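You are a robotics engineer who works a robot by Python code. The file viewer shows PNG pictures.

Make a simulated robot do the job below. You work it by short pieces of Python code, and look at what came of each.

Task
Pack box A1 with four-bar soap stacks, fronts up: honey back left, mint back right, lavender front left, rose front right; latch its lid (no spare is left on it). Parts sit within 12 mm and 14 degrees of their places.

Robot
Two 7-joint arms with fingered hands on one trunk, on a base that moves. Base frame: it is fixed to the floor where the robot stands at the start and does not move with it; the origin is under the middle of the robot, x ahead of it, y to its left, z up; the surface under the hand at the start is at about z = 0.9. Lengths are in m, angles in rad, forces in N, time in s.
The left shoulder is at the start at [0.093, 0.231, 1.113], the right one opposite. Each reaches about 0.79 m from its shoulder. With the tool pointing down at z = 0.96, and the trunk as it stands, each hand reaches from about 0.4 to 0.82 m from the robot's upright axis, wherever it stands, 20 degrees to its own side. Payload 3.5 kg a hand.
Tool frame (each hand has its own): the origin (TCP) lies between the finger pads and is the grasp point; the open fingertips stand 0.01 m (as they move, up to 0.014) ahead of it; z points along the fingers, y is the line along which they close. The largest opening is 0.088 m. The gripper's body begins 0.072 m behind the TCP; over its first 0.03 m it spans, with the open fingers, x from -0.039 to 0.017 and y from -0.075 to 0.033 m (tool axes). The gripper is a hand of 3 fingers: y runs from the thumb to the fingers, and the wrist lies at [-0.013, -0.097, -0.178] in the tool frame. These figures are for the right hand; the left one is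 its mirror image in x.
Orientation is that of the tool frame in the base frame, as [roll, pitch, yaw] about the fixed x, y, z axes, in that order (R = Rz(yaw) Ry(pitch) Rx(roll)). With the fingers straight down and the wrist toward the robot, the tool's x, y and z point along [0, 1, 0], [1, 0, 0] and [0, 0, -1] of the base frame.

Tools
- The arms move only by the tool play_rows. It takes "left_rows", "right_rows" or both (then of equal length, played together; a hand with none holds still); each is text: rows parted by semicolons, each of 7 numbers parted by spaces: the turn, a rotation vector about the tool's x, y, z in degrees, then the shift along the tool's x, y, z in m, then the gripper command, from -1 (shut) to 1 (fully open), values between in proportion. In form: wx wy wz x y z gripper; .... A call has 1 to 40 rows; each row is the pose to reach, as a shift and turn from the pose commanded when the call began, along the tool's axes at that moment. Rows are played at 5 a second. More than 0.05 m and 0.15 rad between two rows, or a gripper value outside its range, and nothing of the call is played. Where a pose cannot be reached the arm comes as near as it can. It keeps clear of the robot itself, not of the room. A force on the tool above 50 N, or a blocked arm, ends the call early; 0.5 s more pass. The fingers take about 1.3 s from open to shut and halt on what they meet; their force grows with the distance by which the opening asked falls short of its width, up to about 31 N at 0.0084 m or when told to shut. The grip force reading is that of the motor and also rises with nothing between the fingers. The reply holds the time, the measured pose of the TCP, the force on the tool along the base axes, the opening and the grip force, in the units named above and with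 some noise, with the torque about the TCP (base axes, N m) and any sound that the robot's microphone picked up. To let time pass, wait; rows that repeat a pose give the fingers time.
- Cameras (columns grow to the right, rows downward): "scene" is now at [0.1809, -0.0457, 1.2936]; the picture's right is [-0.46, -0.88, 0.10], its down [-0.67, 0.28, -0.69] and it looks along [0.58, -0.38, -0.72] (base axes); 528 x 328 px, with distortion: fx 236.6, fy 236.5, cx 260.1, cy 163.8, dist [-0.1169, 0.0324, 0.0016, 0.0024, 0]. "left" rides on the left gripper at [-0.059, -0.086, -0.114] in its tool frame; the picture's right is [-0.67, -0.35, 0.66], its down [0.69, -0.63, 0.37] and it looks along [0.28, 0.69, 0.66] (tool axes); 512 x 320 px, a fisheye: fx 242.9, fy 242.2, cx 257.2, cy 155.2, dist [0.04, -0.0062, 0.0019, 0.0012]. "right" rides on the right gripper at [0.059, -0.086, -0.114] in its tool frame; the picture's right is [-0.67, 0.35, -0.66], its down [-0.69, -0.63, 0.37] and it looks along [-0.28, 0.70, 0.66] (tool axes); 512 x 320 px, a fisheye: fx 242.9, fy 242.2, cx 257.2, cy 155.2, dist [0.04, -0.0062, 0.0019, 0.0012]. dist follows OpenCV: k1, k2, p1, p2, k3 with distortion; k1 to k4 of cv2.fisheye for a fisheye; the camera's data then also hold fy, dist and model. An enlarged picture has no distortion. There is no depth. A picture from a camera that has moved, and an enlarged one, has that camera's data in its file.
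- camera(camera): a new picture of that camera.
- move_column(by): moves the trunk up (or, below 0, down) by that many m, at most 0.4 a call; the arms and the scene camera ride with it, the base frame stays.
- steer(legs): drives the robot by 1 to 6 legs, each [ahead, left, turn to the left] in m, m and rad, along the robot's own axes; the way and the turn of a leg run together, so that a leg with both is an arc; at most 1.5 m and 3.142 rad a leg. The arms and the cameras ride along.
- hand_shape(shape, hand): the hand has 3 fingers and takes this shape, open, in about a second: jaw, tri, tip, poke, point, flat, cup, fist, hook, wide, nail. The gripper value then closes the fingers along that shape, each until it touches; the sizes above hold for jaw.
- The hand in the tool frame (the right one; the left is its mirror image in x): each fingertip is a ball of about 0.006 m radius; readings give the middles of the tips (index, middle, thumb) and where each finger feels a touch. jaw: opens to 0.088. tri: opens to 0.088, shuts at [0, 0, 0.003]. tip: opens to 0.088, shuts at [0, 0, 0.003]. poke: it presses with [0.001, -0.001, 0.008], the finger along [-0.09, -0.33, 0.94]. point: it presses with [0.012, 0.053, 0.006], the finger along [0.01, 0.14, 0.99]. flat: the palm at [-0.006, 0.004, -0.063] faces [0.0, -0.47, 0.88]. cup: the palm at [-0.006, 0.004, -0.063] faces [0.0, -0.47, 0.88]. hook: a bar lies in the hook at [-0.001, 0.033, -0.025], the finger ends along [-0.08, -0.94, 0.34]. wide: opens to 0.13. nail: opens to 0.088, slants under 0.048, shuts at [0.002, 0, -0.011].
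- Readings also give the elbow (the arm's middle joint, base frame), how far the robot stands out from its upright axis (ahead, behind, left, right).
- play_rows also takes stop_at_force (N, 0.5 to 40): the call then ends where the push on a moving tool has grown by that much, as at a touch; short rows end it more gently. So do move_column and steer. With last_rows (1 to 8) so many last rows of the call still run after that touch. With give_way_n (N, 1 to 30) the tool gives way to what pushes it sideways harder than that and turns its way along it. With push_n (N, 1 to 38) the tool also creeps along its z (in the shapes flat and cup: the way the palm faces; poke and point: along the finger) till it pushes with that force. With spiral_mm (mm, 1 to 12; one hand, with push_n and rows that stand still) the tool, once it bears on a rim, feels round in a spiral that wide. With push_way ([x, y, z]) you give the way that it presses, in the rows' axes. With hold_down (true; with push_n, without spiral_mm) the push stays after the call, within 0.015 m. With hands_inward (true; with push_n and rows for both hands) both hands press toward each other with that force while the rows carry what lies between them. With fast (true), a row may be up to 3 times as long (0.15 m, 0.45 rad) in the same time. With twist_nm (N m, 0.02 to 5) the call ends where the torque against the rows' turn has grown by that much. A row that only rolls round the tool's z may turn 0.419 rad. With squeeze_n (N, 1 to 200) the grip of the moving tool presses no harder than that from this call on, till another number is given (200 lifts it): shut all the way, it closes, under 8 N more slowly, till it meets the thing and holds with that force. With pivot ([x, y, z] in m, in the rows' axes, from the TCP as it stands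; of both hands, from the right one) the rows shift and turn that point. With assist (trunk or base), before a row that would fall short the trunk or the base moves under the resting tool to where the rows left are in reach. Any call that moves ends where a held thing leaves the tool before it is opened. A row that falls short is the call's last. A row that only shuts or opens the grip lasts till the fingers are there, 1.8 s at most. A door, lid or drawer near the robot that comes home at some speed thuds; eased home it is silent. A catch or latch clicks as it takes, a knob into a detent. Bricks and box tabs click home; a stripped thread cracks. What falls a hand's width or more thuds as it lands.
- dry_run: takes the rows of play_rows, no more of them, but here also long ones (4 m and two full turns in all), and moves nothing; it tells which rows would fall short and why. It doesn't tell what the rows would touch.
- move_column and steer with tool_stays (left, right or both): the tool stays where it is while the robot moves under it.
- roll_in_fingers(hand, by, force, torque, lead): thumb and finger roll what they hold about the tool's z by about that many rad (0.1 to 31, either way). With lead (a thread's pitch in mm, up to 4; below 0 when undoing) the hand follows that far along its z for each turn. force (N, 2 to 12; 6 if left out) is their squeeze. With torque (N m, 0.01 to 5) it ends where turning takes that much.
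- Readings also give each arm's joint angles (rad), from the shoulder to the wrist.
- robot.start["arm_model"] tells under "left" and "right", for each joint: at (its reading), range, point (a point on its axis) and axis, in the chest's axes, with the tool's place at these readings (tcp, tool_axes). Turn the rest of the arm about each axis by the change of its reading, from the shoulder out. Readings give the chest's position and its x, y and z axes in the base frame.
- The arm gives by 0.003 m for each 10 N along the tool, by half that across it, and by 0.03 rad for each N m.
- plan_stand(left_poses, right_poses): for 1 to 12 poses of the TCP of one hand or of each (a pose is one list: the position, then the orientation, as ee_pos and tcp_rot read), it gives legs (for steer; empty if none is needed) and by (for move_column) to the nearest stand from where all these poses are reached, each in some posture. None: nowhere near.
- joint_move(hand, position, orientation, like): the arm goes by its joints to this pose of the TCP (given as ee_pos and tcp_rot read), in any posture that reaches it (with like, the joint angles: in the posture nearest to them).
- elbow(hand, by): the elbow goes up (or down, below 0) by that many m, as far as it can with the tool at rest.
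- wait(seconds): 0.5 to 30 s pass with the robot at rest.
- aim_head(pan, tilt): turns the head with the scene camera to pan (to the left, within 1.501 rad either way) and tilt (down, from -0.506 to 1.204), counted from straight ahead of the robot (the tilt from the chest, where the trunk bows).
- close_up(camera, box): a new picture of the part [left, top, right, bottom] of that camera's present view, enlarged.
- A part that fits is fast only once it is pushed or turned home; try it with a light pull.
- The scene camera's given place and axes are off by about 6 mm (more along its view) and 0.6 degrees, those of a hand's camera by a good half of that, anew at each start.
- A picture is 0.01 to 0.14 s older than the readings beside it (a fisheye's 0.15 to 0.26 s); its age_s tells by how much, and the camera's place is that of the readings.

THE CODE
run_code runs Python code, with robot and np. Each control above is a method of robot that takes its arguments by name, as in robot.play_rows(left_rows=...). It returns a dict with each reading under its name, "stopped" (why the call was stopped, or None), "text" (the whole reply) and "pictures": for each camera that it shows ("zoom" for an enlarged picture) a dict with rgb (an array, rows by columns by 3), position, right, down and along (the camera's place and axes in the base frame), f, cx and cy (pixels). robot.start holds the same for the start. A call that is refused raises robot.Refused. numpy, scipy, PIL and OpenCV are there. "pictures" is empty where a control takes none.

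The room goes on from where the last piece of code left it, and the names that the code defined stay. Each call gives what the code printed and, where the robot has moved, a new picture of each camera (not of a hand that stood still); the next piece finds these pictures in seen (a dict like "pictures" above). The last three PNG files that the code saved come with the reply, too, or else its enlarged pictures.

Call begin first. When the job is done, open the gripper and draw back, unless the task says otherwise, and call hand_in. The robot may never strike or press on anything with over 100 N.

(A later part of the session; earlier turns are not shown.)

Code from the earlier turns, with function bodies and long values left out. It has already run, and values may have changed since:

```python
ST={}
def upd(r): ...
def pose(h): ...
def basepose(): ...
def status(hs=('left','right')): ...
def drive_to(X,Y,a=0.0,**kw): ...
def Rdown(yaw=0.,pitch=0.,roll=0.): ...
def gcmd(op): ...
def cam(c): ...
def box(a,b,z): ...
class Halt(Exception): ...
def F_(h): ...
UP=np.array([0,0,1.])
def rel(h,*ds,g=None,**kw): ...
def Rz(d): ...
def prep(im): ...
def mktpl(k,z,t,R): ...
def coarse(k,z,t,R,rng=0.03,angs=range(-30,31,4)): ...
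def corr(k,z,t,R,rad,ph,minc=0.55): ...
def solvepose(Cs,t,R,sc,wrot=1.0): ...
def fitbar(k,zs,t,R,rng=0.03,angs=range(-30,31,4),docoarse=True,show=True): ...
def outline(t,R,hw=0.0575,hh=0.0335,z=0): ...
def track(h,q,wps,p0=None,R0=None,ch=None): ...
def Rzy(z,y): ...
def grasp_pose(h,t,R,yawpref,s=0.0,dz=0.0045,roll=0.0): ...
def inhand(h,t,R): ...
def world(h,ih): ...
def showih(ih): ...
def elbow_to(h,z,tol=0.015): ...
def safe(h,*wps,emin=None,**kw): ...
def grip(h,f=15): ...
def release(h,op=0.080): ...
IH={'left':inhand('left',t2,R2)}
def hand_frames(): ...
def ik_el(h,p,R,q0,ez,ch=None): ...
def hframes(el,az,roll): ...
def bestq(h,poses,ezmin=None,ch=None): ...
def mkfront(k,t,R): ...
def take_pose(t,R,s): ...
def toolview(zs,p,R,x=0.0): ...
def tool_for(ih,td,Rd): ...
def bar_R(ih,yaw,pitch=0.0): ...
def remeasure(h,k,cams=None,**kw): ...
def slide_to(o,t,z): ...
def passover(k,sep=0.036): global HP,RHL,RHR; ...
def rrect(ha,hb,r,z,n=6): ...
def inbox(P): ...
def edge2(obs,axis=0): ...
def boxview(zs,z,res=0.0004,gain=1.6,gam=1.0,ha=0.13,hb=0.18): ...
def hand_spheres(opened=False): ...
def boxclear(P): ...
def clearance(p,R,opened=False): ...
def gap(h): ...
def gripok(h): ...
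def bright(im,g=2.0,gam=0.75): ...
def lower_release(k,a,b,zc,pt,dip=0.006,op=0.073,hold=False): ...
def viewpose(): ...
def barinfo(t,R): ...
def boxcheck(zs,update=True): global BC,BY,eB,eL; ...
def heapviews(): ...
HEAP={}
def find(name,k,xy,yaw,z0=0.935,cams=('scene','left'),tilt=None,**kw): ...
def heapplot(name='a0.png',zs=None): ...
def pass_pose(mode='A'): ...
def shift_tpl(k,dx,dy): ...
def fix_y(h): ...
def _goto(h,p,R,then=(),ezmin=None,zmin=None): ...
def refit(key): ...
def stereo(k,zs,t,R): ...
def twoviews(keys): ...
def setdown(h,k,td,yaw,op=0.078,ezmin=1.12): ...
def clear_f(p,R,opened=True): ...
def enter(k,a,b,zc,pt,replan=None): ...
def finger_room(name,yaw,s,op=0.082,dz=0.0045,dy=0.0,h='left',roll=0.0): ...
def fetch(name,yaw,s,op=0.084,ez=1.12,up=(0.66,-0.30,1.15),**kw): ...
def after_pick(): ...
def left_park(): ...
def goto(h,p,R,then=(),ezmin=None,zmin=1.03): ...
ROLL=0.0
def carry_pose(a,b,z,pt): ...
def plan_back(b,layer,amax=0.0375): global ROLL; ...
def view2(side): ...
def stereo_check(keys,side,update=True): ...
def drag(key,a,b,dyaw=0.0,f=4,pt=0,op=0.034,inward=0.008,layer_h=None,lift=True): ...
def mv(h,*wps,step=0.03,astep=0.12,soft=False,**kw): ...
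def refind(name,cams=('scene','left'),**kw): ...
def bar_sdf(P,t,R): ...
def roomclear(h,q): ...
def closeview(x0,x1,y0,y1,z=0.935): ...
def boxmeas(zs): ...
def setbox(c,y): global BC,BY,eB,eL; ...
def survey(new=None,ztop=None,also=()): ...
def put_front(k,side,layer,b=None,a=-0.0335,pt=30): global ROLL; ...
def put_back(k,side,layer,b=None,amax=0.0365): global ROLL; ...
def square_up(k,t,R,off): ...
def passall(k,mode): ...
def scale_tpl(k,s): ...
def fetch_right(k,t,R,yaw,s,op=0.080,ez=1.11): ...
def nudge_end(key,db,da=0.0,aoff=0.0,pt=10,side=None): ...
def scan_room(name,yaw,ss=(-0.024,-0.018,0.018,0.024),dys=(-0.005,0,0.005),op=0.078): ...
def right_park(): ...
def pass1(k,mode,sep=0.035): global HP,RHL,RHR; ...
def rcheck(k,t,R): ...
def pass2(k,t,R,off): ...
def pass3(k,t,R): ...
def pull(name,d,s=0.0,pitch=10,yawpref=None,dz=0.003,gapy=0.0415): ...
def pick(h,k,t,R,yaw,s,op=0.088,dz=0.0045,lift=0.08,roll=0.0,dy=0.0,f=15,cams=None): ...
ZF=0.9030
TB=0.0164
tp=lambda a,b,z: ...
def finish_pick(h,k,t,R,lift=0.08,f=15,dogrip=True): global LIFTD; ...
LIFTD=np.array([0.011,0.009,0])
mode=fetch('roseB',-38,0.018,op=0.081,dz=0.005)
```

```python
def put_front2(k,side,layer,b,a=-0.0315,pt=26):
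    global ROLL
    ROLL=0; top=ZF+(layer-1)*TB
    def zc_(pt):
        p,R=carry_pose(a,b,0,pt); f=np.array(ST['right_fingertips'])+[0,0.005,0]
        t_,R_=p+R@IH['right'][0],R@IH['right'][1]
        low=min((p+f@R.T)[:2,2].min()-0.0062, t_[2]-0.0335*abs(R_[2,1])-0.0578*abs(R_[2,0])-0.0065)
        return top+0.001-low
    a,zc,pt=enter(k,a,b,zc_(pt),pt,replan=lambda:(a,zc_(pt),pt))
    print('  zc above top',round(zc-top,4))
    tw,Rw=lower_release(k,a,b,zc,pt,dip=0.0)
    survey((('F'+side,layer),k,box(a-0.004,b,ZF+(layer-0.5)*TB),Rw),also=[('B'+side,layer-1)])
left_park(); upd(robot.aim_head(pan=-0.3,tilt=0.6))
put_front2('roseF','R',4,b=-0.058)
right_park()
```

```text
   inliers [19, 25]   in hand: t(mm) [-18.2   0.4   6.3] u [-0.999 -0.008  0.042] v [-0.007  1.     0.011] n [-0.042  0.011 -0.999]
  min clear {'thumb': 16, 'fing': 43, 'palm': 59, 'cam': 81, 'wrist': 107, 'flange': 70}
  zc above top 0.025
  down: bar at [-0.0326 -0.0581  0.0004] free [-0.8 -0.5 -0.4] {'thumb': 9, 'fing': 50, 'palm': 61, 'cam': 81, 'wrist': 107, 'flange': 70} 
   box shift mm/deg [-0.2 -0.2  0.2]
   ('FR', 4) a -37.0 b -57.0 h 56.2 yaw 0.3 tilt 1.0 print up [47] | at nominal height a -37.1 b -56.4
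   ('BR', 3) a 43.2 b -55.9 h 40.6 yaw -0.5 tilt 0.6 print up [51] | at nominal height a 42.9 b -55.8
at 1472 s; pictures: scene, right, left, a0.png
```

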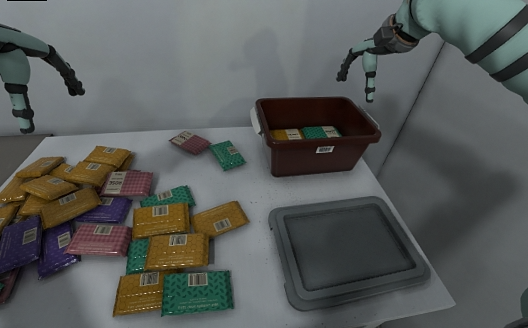

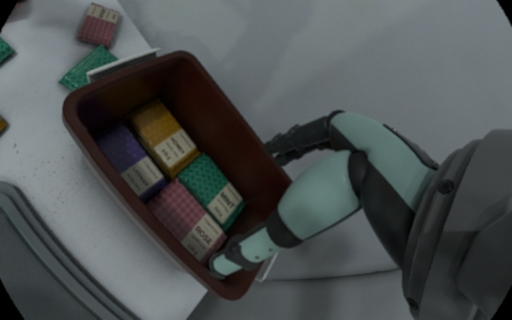

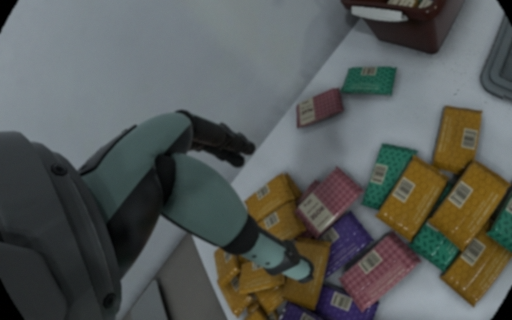

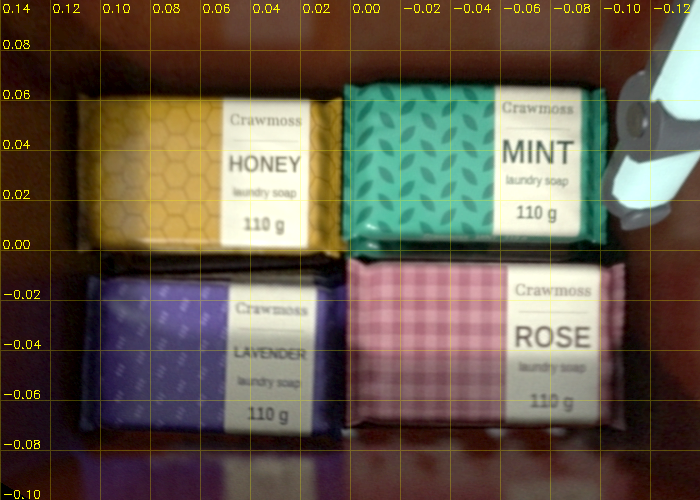

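```python
upd(robot.aim_head(pan=0.5,tilt=0.85))
mv('left',([0.62,-0.02,1.10],Rdown(-66))); upd(robot.wait(seconds=0.6)); cam('scene');cam('left')
refind('lav3',docoarse=True,rng=0.012,angs=range(-6,7,3)); refind('lav5'); 
find('honeyC','honey',(0.683,-0.075),120,z0=0.94)
find('honeyG','honey',(0.642,0.085),5,z0=0.93)
scan_room('lav3',-67,ss=(-0.019,0.019),dys=(0,),op=0.081)
closeview(0.48,0.72,-0.13,0.13,0.925)
```

```text
lav3 lav: t [ 0.6027 -0.0098  0.9224] yaw 22.8 n [-0. -0.  1.] inl [51, 51] [0.75, 0.82]
lav5 lav: t [ 0.5965 -0.0731  0.9061] yaw 28.7 n [ 0.01 -0.01  1.  ] inl [19, 30] 
honeyC honey: t [ 0.6821 -0.0782  0.9267] yaw 126.5 n [ 0.05 -0.06  1.  ] inl [44, 51] [0.44, 0.43]
honeyG honey: t [0.6417 0.0795 0.9222] yaw 4.9 n [-0.  0.  1.] inl [47, 36] [0.56, 0.28]
lav3 -0.019 0 {'honeyC': (87.7, 4.7), 'lav5': (62.0, 3.3)}
lav3 0.019 0 {'honeyC': (78.7, -9.6), 'lav5': (58.2, 3.4), 'honeyG': (-4.9, 80.9)}
at 1477 s; pictures: scene, left, a0.png
```

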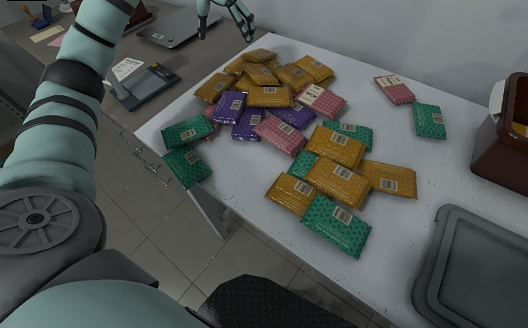

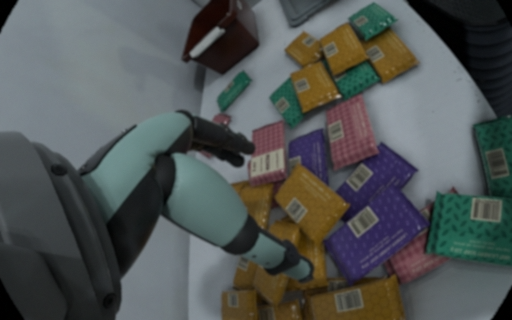

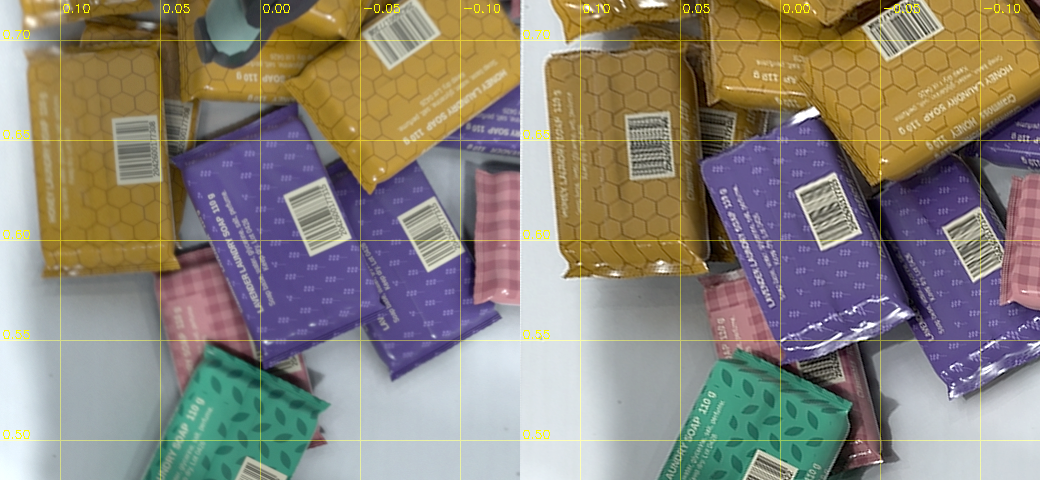

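```python
LIFTD=np.array([0.002,0.001,0])
mode=fetch('lav3',-67,-0.019,op=0.080); print(mode)
```

```text
lav: t [ 0.6021 -0.0107  0.9223] yaw 22.7 n [ 0. -0.  1.] inl [38, 26] 
  at grasp, off (tool mm) [-0.9 -0.2 -0.8] [-0.1 -0.   1.5]  
  grip 0.0719 15.0 [[-0.0051, 0.0385, 0.0049], [0.0084, 0.0374, 0.0033], [-0.0002, -0.039, 0.0034]] [-0.7 -0.2 -0.2]
   inliers [22, 30]   in hand: t(mm) [18.5  0.   6.2] u [0.999 0.017 0.035] v [ 0.017 -1.     0.001] n [ 0.035 -0.001 -0.999]
A
at 1489 s; pictures: scene, left, 2121_zoom.png, 2128_zoom.png, 2130_zoom.png
```

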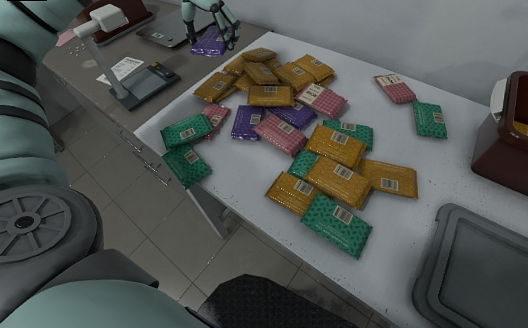

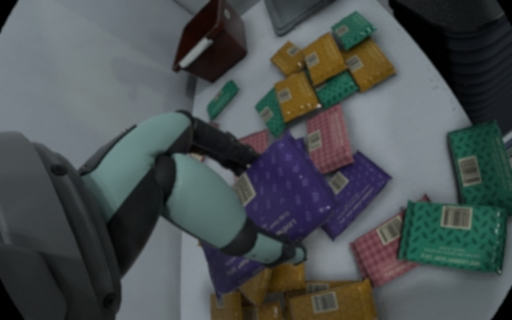

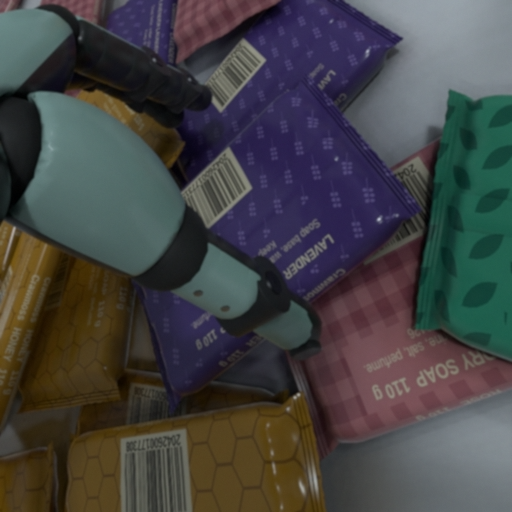

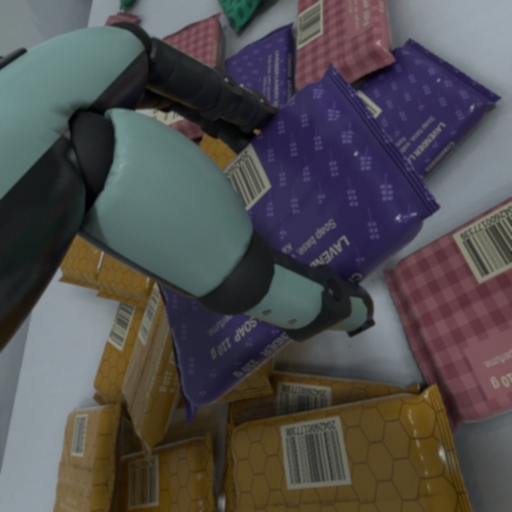

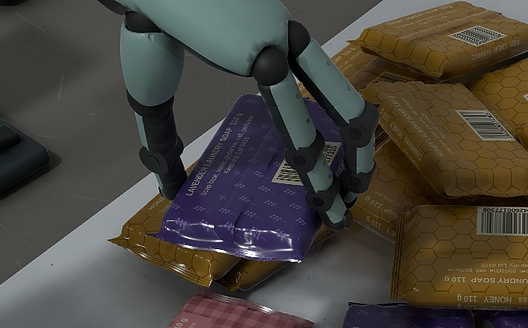

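```python
mv('left',([0.6,-0.2,1.16],Rdown(-65)))
passall('lav',mode)
```

```text
front/back inliers [47] [22] differ mm [-0.4 -1.6  2.4] [-0.   0.8 -0.6]
   in hand: t(mm) [19.9 -1.1  6.5] u [ 0.999 -0.004  0.045] v [-0.004 -1.     0.001] n [ 0.045 -0.001 -0.999]
  right view: inl [33] mid-plane z at tips 5.1 mm (want 3), t [16.4  3.2  5.3] gap 0.0876 [ 0.5 -0.1 -1.1]
   pose err [-1.9 -1.1 -0.5]
  right view: inl [34] mid-plane z at tips 1.1 mm (want 3), t [15.9  2.8  1.3] gap 0.0876 [ 0.5 -0.5 -1.4]
  grip 0.0626 15.5 [[0.0051, 0.0395, 0.0039], [-0.0095, 0.0411, 0.0031], [-0.0001, -0.0345, 0.0031]] [0.8 0.  0.3]
  right view: inl [34] mid-plane z at tips 0.5 mm (want 3), t [16.1  2.5  1. ] gap 0.0628 [-0.2 -0.4  0.3]
   inliers [30]   in hand: t(mm) [15.6  2.6  0.4] u [-1.    -0.005 -0.015] v [-0.005  1.     0.003] n [ 0.015  0.003 -1.   ]
at 1512 s; pictures: scene, right, left, 2150_zoom.png, 2154_zoom.png, 2158_zoom.png
```

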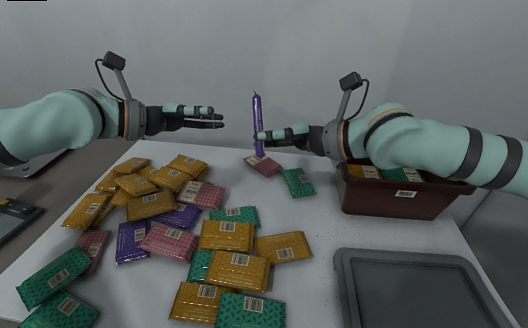

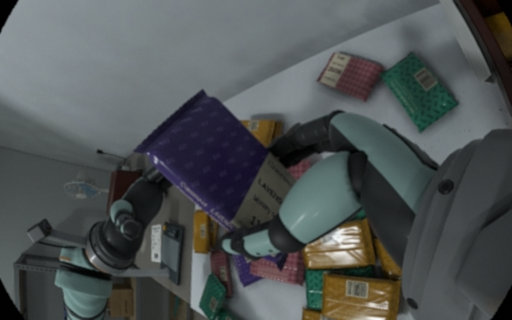

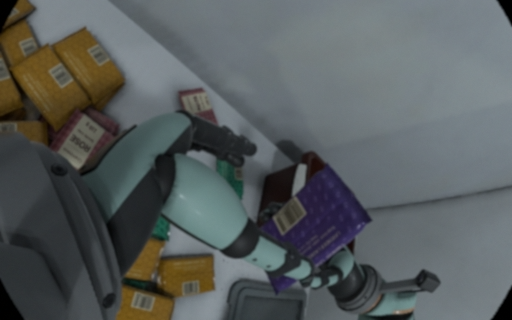

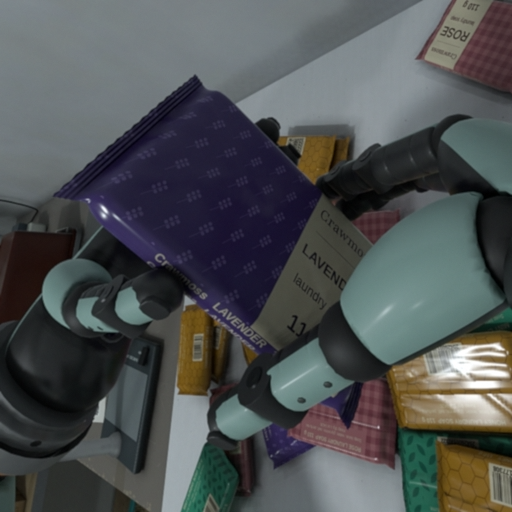

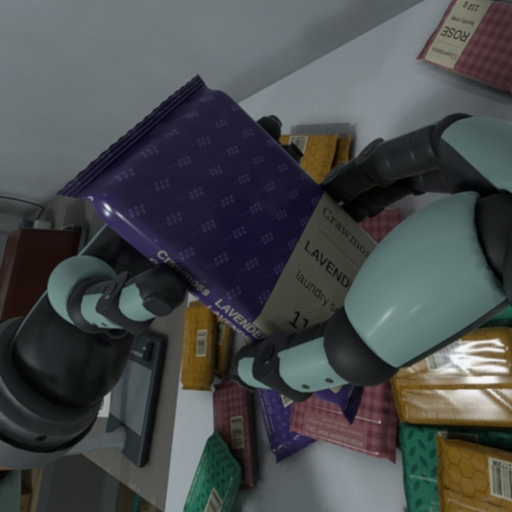

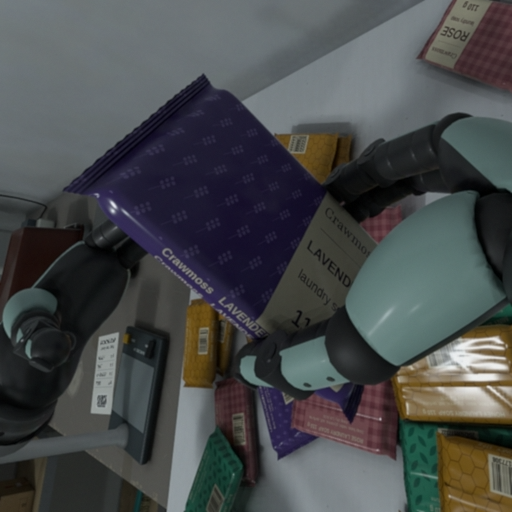

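```python
left_park(); upd(robot.aim_head(pan=-0.3,tilt=0.6))
put_front2('lavF','L',4,b=0.0605,a=-0.032,pt=24)
right_park()
```

```text
inliers [38, 26]   in hand: t(mm) [15.3  2.1  3.1] u [-0.997 -0.003 -0.077] v [-0.003  1.     0.001] n [ 0.077  0.002 -0.997]
  min clear {'thumb': 12, 'fing': 46, 'palm': 63, 'cam': 84, 'wrist': 101, 'flange': 64}
  zc above top 0.0263
  down: bar at [-0.033   0.0612  0.0002] free [ 1.   0.1 -0.6] {'thumb': 5, 'fing': 54, 'palm': 66, 'cam': 84, 'wrist': 101, 'flange': 63} 
   box shift mm/deg [-0.8 -0.   0. ]
   ('FL', 4) a -38.1 b 62.1 h 56.2 yaw 0.2 tilt 1.1 print up [45] | at nominal height a -38.2 b 61.9
   ('BL', 3) a 37.6 b 60.3 h 41.0 yaw -0.8 tilt 0.8 print up [47] | at nominal height a 37.6 b 60.2
at 1538 s; pictures: scene, right, left, a0.png
```

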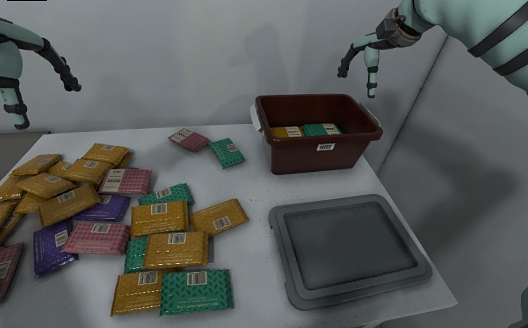

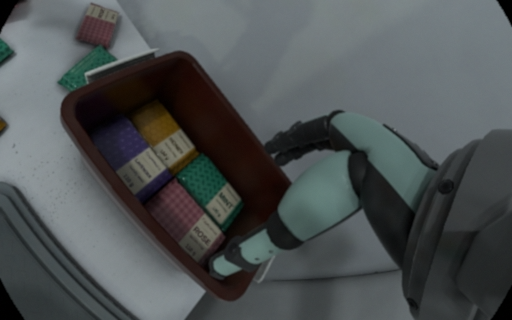

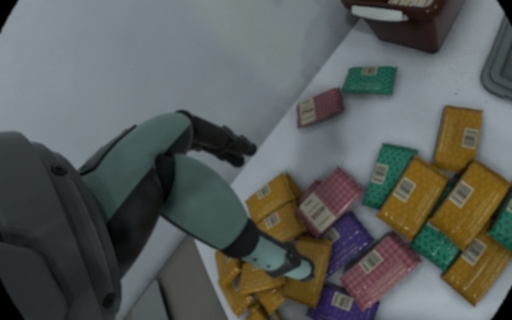

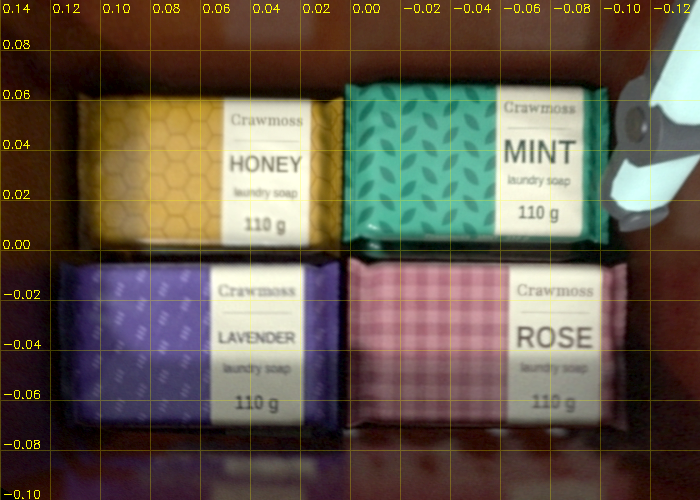

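```python
upd(robot.aim_head(pan=0.1,tilt=0.9))
mv('left',([0.60,-0.31,1.11],Rdown(-5))); upd(robot.wait(seconds=0.6)); cam('scene');cam('left')
refind('honeyE',docoarse=True,rng=0.012,angs=range(-6,7,3)); refind('honeyD'); refind('mintB')
find('honeyH','honey',(0.63,-0.40),-75,z0=0.914)
scan_room('honeyE',-1,ss=(-0.019,-0.022),dys=(-0.003,0),op=0.08)
k,t,R=HEAP['honeyE']; pg,Rg=grasp_pose('left',t,R,-1,-0.019); print(pg,bestq('left',[(pg+0.14*UP,Rg),(pg,Rg)],1.12))
closeview(0.43,0.70,-0.47,-0.21,0.925)
```

```text
honeyE honey: t [ 0.5593 -0.3286  0.9229] yaw 89.4 n [ 0.01 -0.    1.  ] inl [45, 36] [0.7, 0.38]
honeyD honey: t [ 0.6354 -0.2856  0.9179] yaw 97.4 n [-0.24 -0.1   0.97] inl [40, 33] 
mintB mint: t [ 0.4827 -0.3673  0.9146] yaw 91.8 n [ 0.01 -0.19  0.98] inl [48, 54] 
honeyH honey: t [ 0.6328 -0.4076  0.9068] yaw -70.0 n [0. 0. 1.] inl [46, 51] [0.77, 0.61]
honeyE -0.019 -0.003 {'mintB': (-7.9, 79.4)}
honeyE -0.019 0 {'mintB': (-7.5, 82.4), 'honeyD': (90.1, 5.0)}
honeyE -0.022 -0.003 {'mintB': (-7.4, 79.3)}
honeyE -0.022 0 {'mintB': (-7.0, 82.3)}
[ 0.5591 -0.3476  0.9274] (0.23096709825462813, array([ 1.7986,  0.7845, -1.0609,  2.2316,  1.9846, -2.1355,  2.3525]), array([ 0.4752, -0.0494,  1.21  ]))
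at 1553 s; pictures: scene, left, a0.png
```

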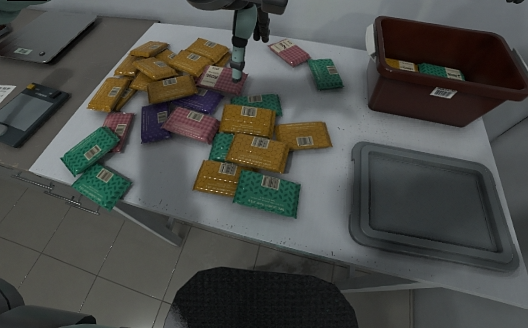

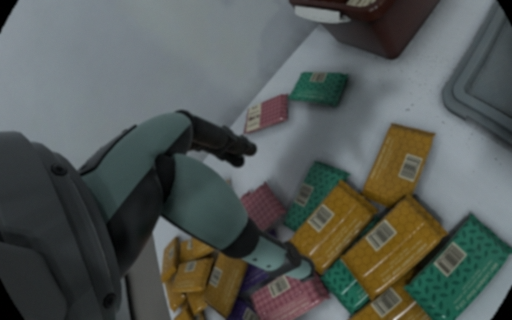

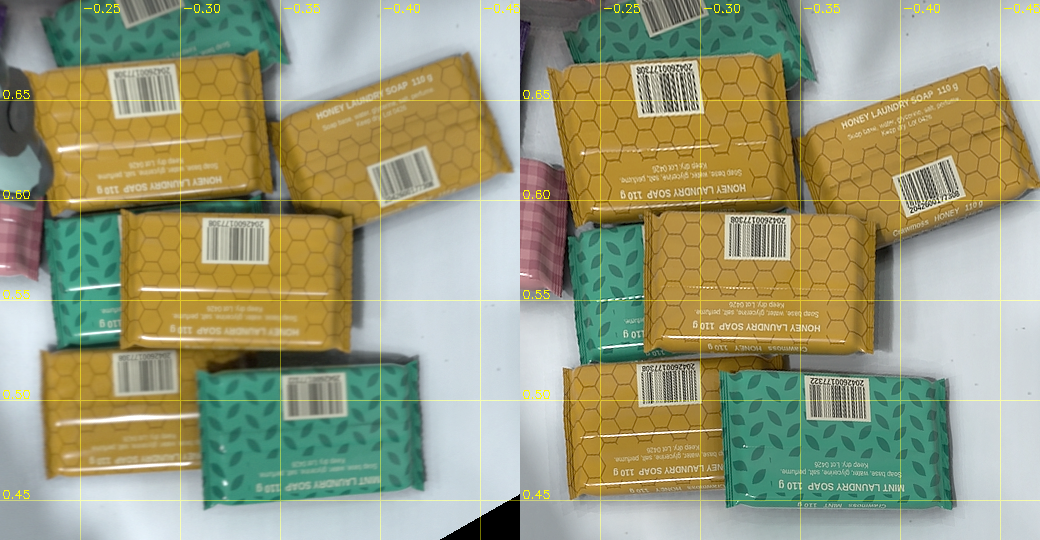

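```python
upd(robot.aim_head(pan=0.6,tilt=0.8))
mv('left',([0.62,-0.12,1.14],Rdown(-45)),([0.63,0.06,1.10],Rdown(-80))); upd(robot.wait(seconds=0.6)); cam('scene');cam('left')
refind('honeyG',docoarse=True,rng=0.012,angs=range(-6,7,3))
k,t,R=HEAP['honeyG']; pg,Rg=grasp_pose('left',t,R,-85,-0.019); print(pg,bestq('left',[(pg+0.14*UP,Rg),(pg,Rg)],1.12)); status(['left'])
closeview(0.55,0.76,-0.03,0.16,0.925)
```

```text
> left hand out of reach, approached as far as the arm can: row 14 (row 14: joint 5 at its end (1 is at the shoulder); short by 0.023 m and 0.07 rad)
  !! left off by [-0.0035 -0.0205  0.0028] 0.089 rad; stopped=None
left p [0.6265 0.0395 1.1028] x [0.97 0.26 0.  ] y [ 0.26 -0.97  0.  ] z [ 0.01 -0.   -1.  ] F [0.1 0.8 0.1] op 0.0814 gf 0.0 elb [0.362 0.079 1.145] q [ 1.28  1.24 -0.42  1.11  2.86 -2.44 -0.19]
base [ 0.1659 -0.4277  0.1645] chest [ 0.191  -0.422   1.1293] out [0.604, 0.265, 0.55, 0.564] trunk [-0.208, 0.246] t 1559.3 stopped None
Traceback (most recent call last):
  File "code154", line 2, in <module>
    mv('left',([0.62,-0.12,1.14],Rdown(-45)),([0.63,0.06,1.10],Rdown(-80))); upd(robot.wait(seconds=0.6)); cam('scene');cam('left')
    ~~^^^^^^^^^^^^^^^^^^^^^^^^^^^^^^^^^^^^^^^^^^^^^^^^^^^^^^^^^^^^^^^^^^^^^
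  File "code91", line 8, in mv
    if not chk(h,P[-1],r): status([h]); raise Halt('move fell short')
                                        ^^^^^^^^^^^^^^^^^^^^^^^^^^^^^
Halt: move fell short
at 1559 s; pictures: scene, left
```

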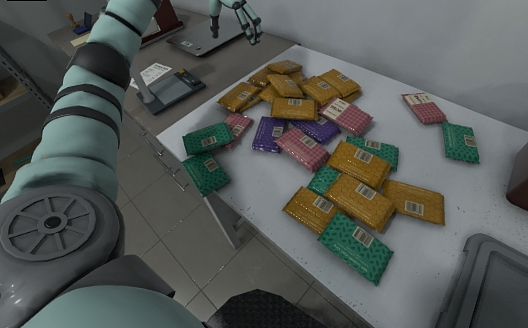

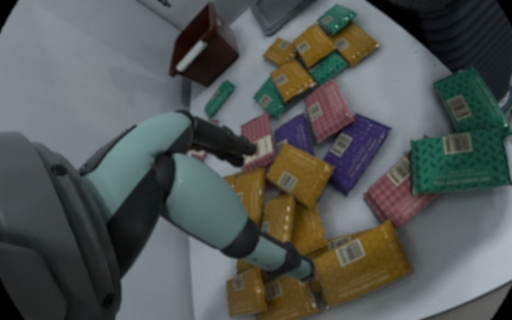

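```python
upd(robot.move_column(by=0.03)); upd(robot.wait(seconds=0.5)); status(); cam('scene');cam('left')
refind('honeyG',docoarse=True,rng=0.012,angs=range(-6,7,3)); refind('honeyC')
for n,yw,s in [('honeyG',-85,-0.019),('honeyC',36,-0.019)]:
    k,t,R=HEAP[n]; pg,Rg=grasp_pose('left',t,R,yw,s); print(n,pg,bestq('left',[(pg+0.14*UP,Rg),(pg,Rg)],1.12),finger_room(n,yw,s,op=0.08))
closeview(0.55,0.80,-0.17,0.15,0.925)
```

```text
left p [0.6261 0.0384 1.1326] x [0.97 0.25 0.01] y [ 0.25 -0.97  0.  ] z [ 0.01  0.   -1.  ] F [-0.3 -0.2 -0.1] op 0.0814 gf 0.1 elb [0.352 0.078 1.193] q [ 1.32  1.24 -0.58  1.05  2.86 -2.34 -0.32]
right p [ 0.7621 -0.6988  1.1804] x [-0.17  0.98  0.  ] y [ 0.98  0.17 -0.  ] z [-0.  0. -1.] F [ 1.  -0.3 -0.1] op 0.0806 gf 0.0 elb [ 0.455 -0.879  1.238] q [ 1.45  1.5  -0.78  1.65  2.   -1.71  1.03]
base [ 0.1659 -0.4277  0.1645] chest [ 0.1801 -0.4243  1.1623] out [0.606, 0.265, 0.546, 0.558] trunk [-0.238, 0.216] t 1563.0 stopped None
honeyG honey: t [0.6411 0.0788 0.9225] yaw 5.0 n [0. 0. 1.] inl [48, 54] [0.58, 0.71]
honeyC honey: t [ 0.6835 -0.0804  0.9257] yaw 125.6 n [ 0.03 -0.06  1.  ] inl [53, 52] 
honeyG [0.6222 0.0771 0.927 ] (-0.06955523463130309, array([ 1.3186,  1.1949, -0.7531,  0.8222,  2.9319, -2.4125, -0.651 ]), array([0.3662, 0.0712, 1.1804])) ('thumb/fingers mm', {}, 'tip z', array([0.924, 0.924, 0.924]))
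honeyC [ 0.6947 -0.0961  0.9288] (0.7635646856382878, array([ 1.6893,  1.1298, -1.3205,  1.7497,  1.7245, -1.8801,  2.0264]), array([0.3992, 0.0366, 1.24  ])) ('thumb/fingers mm', {'lav6': (np.float64(5.8), np.float64(20.4))}, 'tip z', array([0.925, 0.926, 0.927]))
at 1568 s; pictures: scene, right, left, a0.png
```

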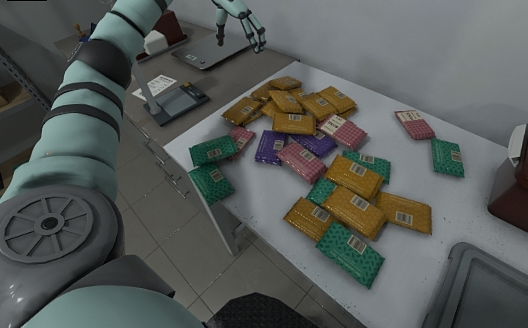

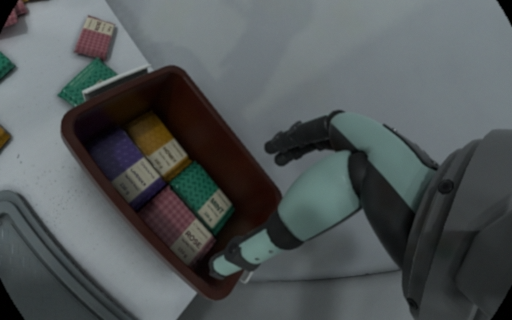

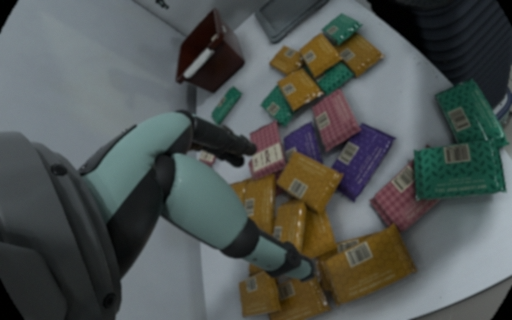

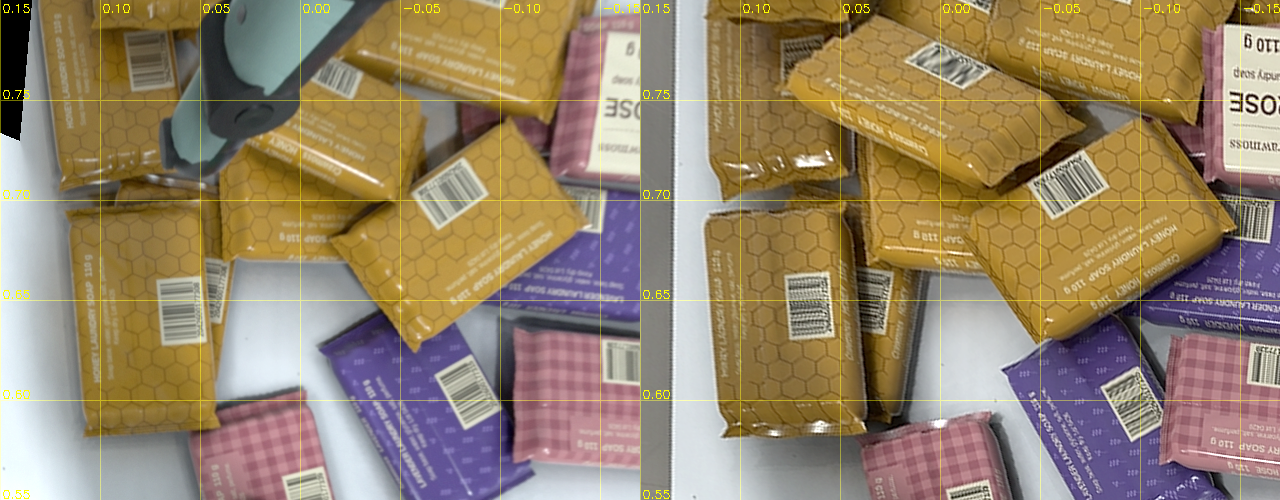

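```python
k,t,R=HEAP['honeyG']; pg,Rg=grasp_pose('left',t,R,-85,-0.019)
for dY in (0.06,0.10,0.14,0.18):
    o=np.array([0,dY,0]); m,q,e=bestq('left',[(pg-o+0.14*UP,Rg),(pg-o,Rg)],1.12); print(dY,round(m,2),q.round(2),e+o)
```

```text
0.06 0.0 [ 1.28  1.26 -0.8   1.14  2.86 -2.13 -0.64] [0.3484 0.1421 1.18  ]
0.1 0.05 [ 1.27  1.27 -0.82  1.29  2.81 -1.99 -0.6 ] [0.3465 0.1831 1.18  ]
0.14 0.11 [ 1.28  1.26 -0.83  1.41  2.75 -1.88 -0.55] [0.3502 0.2211 1.18  ]
0.18 0.17 [ 1.31  1.23 -0.85  1.5   2.69 -1.78 -0.49] [0.3583 0.2562 1.18  ]
at 1568 s; pictures: none, as the robot has not moved
```

```python
mv('left',([0.62,-0.12,1.15],Rdown(-45)),([0.62,-0.33,1.14],Rdown(-5)))
r=drive_to(0.10,-0.4275,0.16); print(basepose())
upd(robot.aim_head(pan=0.0,tilt=0.9))
mv('left',([0.52,-0.37,1.10],Rdown(0))); upd(robot.wait(seconds=0.6)); cam('scene');cam('left')
refind('mintB',docoarse=True,rng=0.012,angs=range(-6,7,3)); refind('honeyE')
scan_room('mintB',2,ss=(-0.034,-0.030,-0.026),dys=(-0.003,0),op=0.08)
k,t,R=HEAP['mintB']
for s,dx in((-0.032,0),(-0.032,-0.013),(0.019,-0.013)):
    pg,Rg=grasp_pose('left',t+[dx,0,0],R,2,s); print(pg,bestq('left',[(pg+0.14*UP,Rg),(pg,Rg)],1.12))
```

```text
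[ 0.0989 -0.4281  0.1615]
mintB mint: t [ 0.484  -0.3671  0.9142] yaw 91.9 n [ 0.01 -0.19  0.98] inl [46, 53] [0.91, 0.84]
honeyE honey: t [ 0.5604 -0.3285  0.9226] yaw 89.5 n [ 0. -0.  1.] inl [49, 32] 
mintB -0.034 -0.003 {'honeyE': (85.4, -0.3)}
mintB -0.034 0 {'honeyE': (82.4, -0.5)}
mintB -0.03 -0.003 {'honeyE': (84.8, -4.3)}
mintB -0.03 0 {'honeyE': (81.8, -4.4)}
mintB -0.026 -0.003 {'honeyE': (84.4, -8.1)}
mintB -0.026 0 {'honeyE': (81.4, -8.1)}
[ 0.4851 -0.3994  0.9126] (0.4322346144710809, array([ 1.8694,  0.4856, -1.2562,  2.057 ,  2.0381, -2.3189,  2.5635]), array([ 0.428 , -0.1395,  1.2399]))
[ 0.4721 -0.3994  0.9126] (0.35919068034217316, array([ 1.8703,  0.4784, -1.246 ,  2.0958,  2.0848, -2.3655,  2.6361]), array([ 0.4283, -0.1416,  1.2399]))
[ 0.4704 -0.3493  0.9222] (0.2870567993855224, array([ 1.8206,  0.6478, -1.199 ,  2.2262,  2.104 , -2.3722,  2.5889]), array([ 0.4157, -0.0896,  1.24  ]))
at 1580 s; pictures: scene, right, left, 2240_zoom.png, 2241_zoom.png, 2242_zoom.png
```

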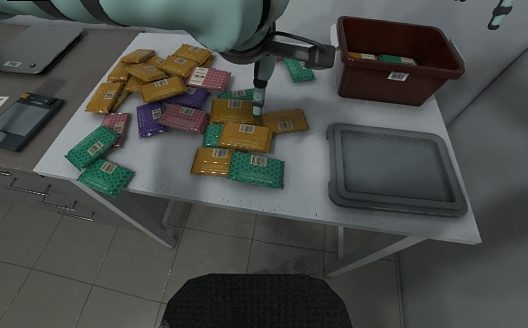

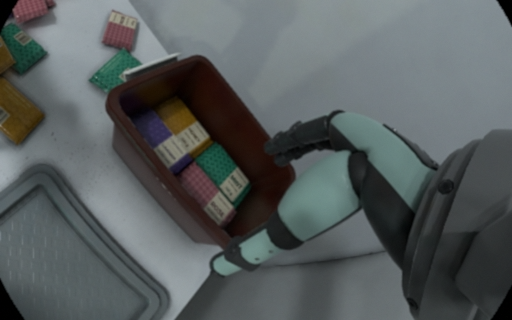

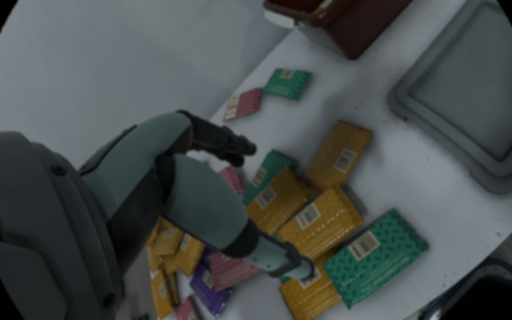

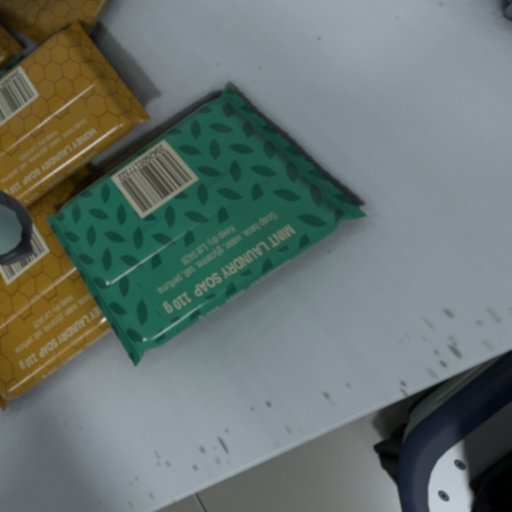

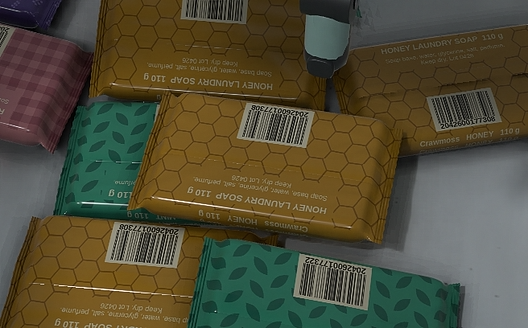

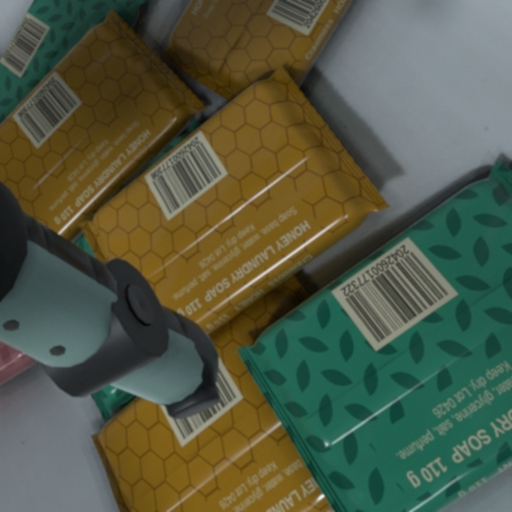

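```python
k,t,R=HEAP['mintB']; pg,Rg=grasp_pose('left',t,R,2,-0.036,0.005); n=-Rg[:,2]
goto('left',pg+0.13*UP,Rg,then=[(pg,Rg)],ezmin=1.14)
safe('left',(pg+0.055*n,Rg,gcmd(0.082))); mv('left',(pg+0.025*n,Rg),step=0.014)
r=mv('left',(pg,Rg),step=0.004,stop_at_force=4,soft=True,quiet=True); upd(robot.wait(seconds=0.5)); e=(pose('left')[0]-pg)@Rg; print((e*1000).round(1),bool(r['stopped']))
assert abs(e[2])<0.0035
grip('left',18); assert gripok('left')
D=np.array([-0.014,-0.036,0.0])
r=mv('left',(pg+[0,-0.012,0.0005],Rg),(pg+D+0.0005*UP,Rg),step=0.004,stop_at_force=8,soft=True,quiet=True); print(bool(r['stopped']),(pose('left')[0]-pg).round(4),F_('left').round(1))
release('left',0.084); rel('left',0.01*UP,0.03*UP,0.06*UP,0.10*UP); upd(robot.wait(seconds=0.5)); cam('scene');cam('left')
find('mintB','mint',(t+D)[:2],92,z0=0.914); refind('honeyE')
print(finger_room('mintB',2,0.019,op=0.08))
k,t,R=HEAP['mintB']; pg,Rg=grasp_pose('left',t,R,2,0.019); print(pg,bestq('left',[(pg+0.14*UP,Rg),(pg,Rg)],1.12))
closeview(0.40,0.62,-0.50,-0.21,0.915)
```

```text
[ 0.1 -1.7 -1.1] False
  grip 0.0639 17.5 [[-0.0052, 0.0375, 0.0034], [0.0093, 0.037, 0.0035], [-0.0007, -0.0387, 0.0031]] [-0.2  0.2  0.7]
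False [-0.0149 -0.0359  0.0022] [-0.4 -0.3  0.4]
mintB mint: t [ 0.4682 -0.403   0.9065] yaw 91.4 n [0.   0.01 1.  ] inl [45, 34] [0.71, 0.56]
honeyE honey: t [ 0.5587 -0.3291  0.9238] yaw 89.4 n [0. 0. 1.] inl [43, 20] 
('thumb/fingers mm', {'honeyE': (np.float64(96.7), np.float64(-0.1))}, 'tip z', array([0.908, 0.908, 0.908]))
[ 0.4678 -0.384   0.9109] (0.2598857816707292, array([ 1.8282,  0.6612, -1.2337,  2.2534,  1.871 , -2.0661,  2.5316]), array([ 0.4146, -0.0883,  1.2399]))
at 1600 s; pictures: scene, left, a0.png
```

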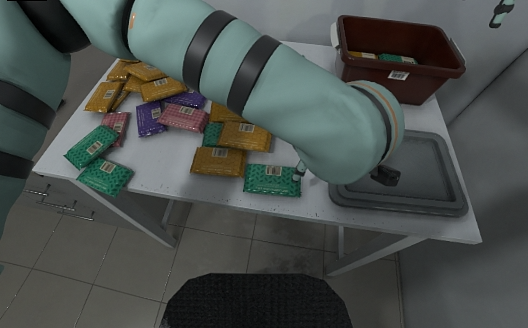

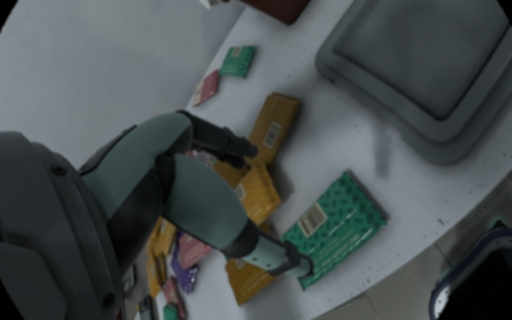

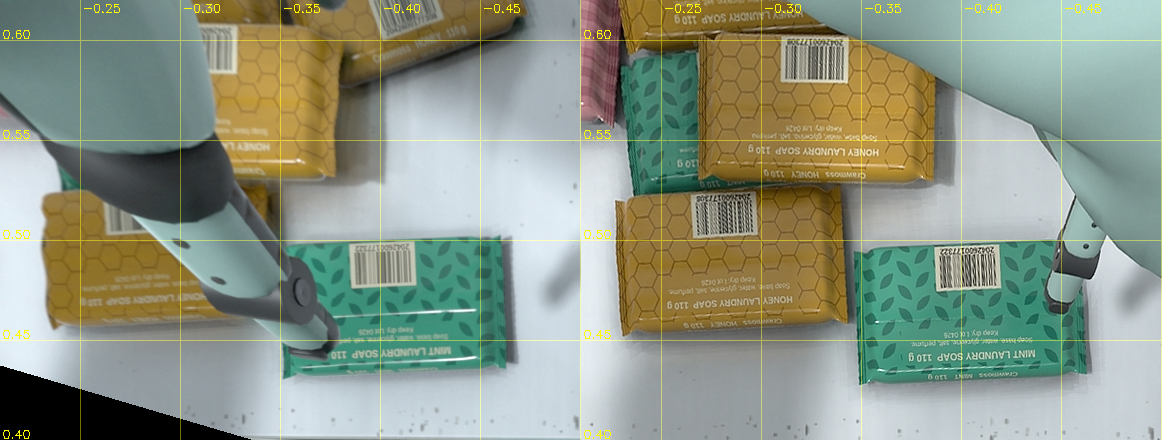

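```python
print(finger_room('mintB',2,0.018,op=0.079,dy=-0.003))
mode=fetch('mintB',2,0.018,op=0.079,dy=-0.003,ez=1.14); print(mode)
```

```text
('thumb/fingers mm', {'honeyE': (np.float64(99.2), np.float64(3.4))}, 'tip z', array([0.908, 0.908, 0.908]))
mint: t [ 0.4687 -0.403   0.906 ] yaw 91.6 n [-0.01  0.    1.  ] inl [6, 43] 
  at grasp, off (tool mm) [ 0.4 -0.3 -0.1] [ 0.  -0.1  0.5]  
  grip 0.0684 15.5 [[-0.0052, 0.04, 0.0045], [0.0102, 0.0395, 0.0026], [-0.0005, -0.0367, 0.003]] [-0.5 -0.1  0.1]
   inliers [40, 3]   in hand: t(mm) [-18.4   1.9   4.4] u [ 0.998 -0.027 -0.053] v [-0.027 -1.    -0.007] n [-0.053  0.008 -0.999]
A
at 1620 s; pictures: scene, left, 2278_zoom.png, 2285_zoom.png, 2287_zoom.png
```

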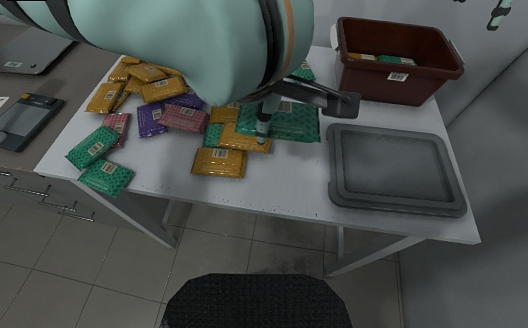

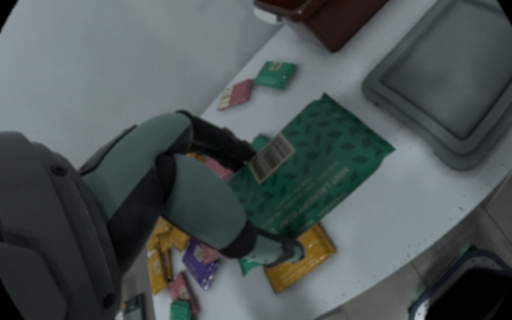

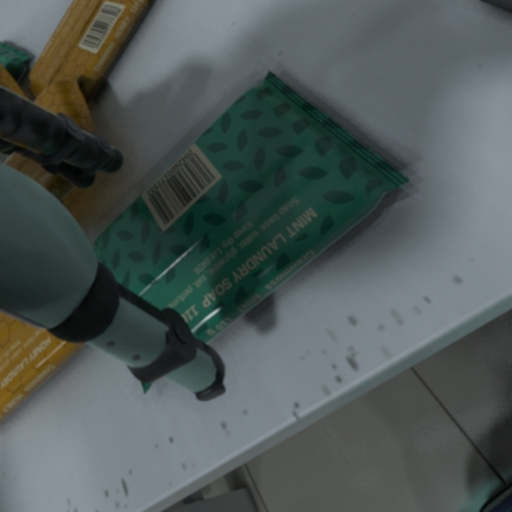

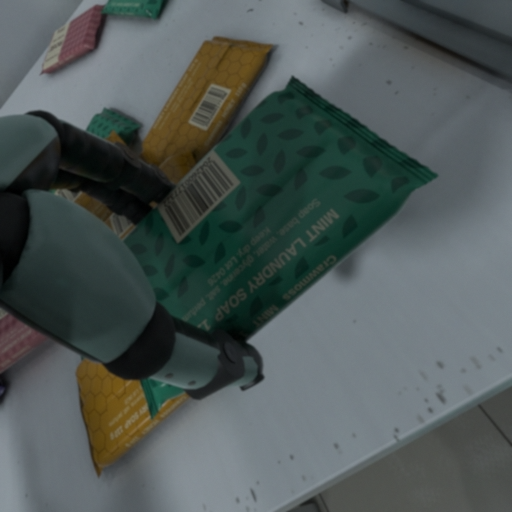

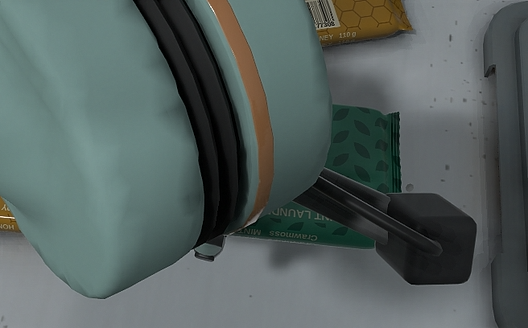

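```python
mv('left',([0.56,-0.27,1.15],Rdown(-5)))
r=drive_to(0.167,-0.4275,0.16); print(basepose())
passall('mint',mode)
```

```text
[ 0.17   -0.4291  0.1515]
  front/back inliers [39] [39] differ mm [ 0.9 -2.5  2.5] [ 0.2 -0.2 -0.8]
   in hand: t(mm) [-19.4   1.8   3.6] u [ 0.998 -0.039 -0.048] v [-0.04  -0.999 -0.01 ] n [-0.047  0.011 -0.999]
  right view: inl [23] mid-plane z at tips 6.4 mm (want 3), t [-17.4   0.3   6.2] gap 0.0888 [-0.5 -0.3 -1.5]
   pose err [ 2.2 -0.6 -1.1]
  right view: inl [22] mid-plane z at tips 3.8 mm (want 3), t [-19.2   0.    3.4] gap 0.0888 [-0.5  0.  -1.4]
  grip 0.0674 15.8 [[0.0051, 0.0393, 0.0037], [-0.0095, 0.0405, 0.0027], [0.0014, -0.0366, 0.0026]] [-0.4  0.1  0.9]
  right view: inl [23] mid-plane z at tips 3.0 mm (want 3), t [-19.    0.2   3. ] gap 0.0649 [ 0.4 -0.  -1.3]
   inliers [23]   in hand: t(mm) [-18.4   0.3   2.8] u [-1.    -0.004  0.03 ] v [-0.004  1.     0.   ] n [-0.03  0.   -1.  ]
at 1647 s; pictures: scene, right, left, 2308_zoom.png, 2312_zoom.png, 2316_zoom.png
```

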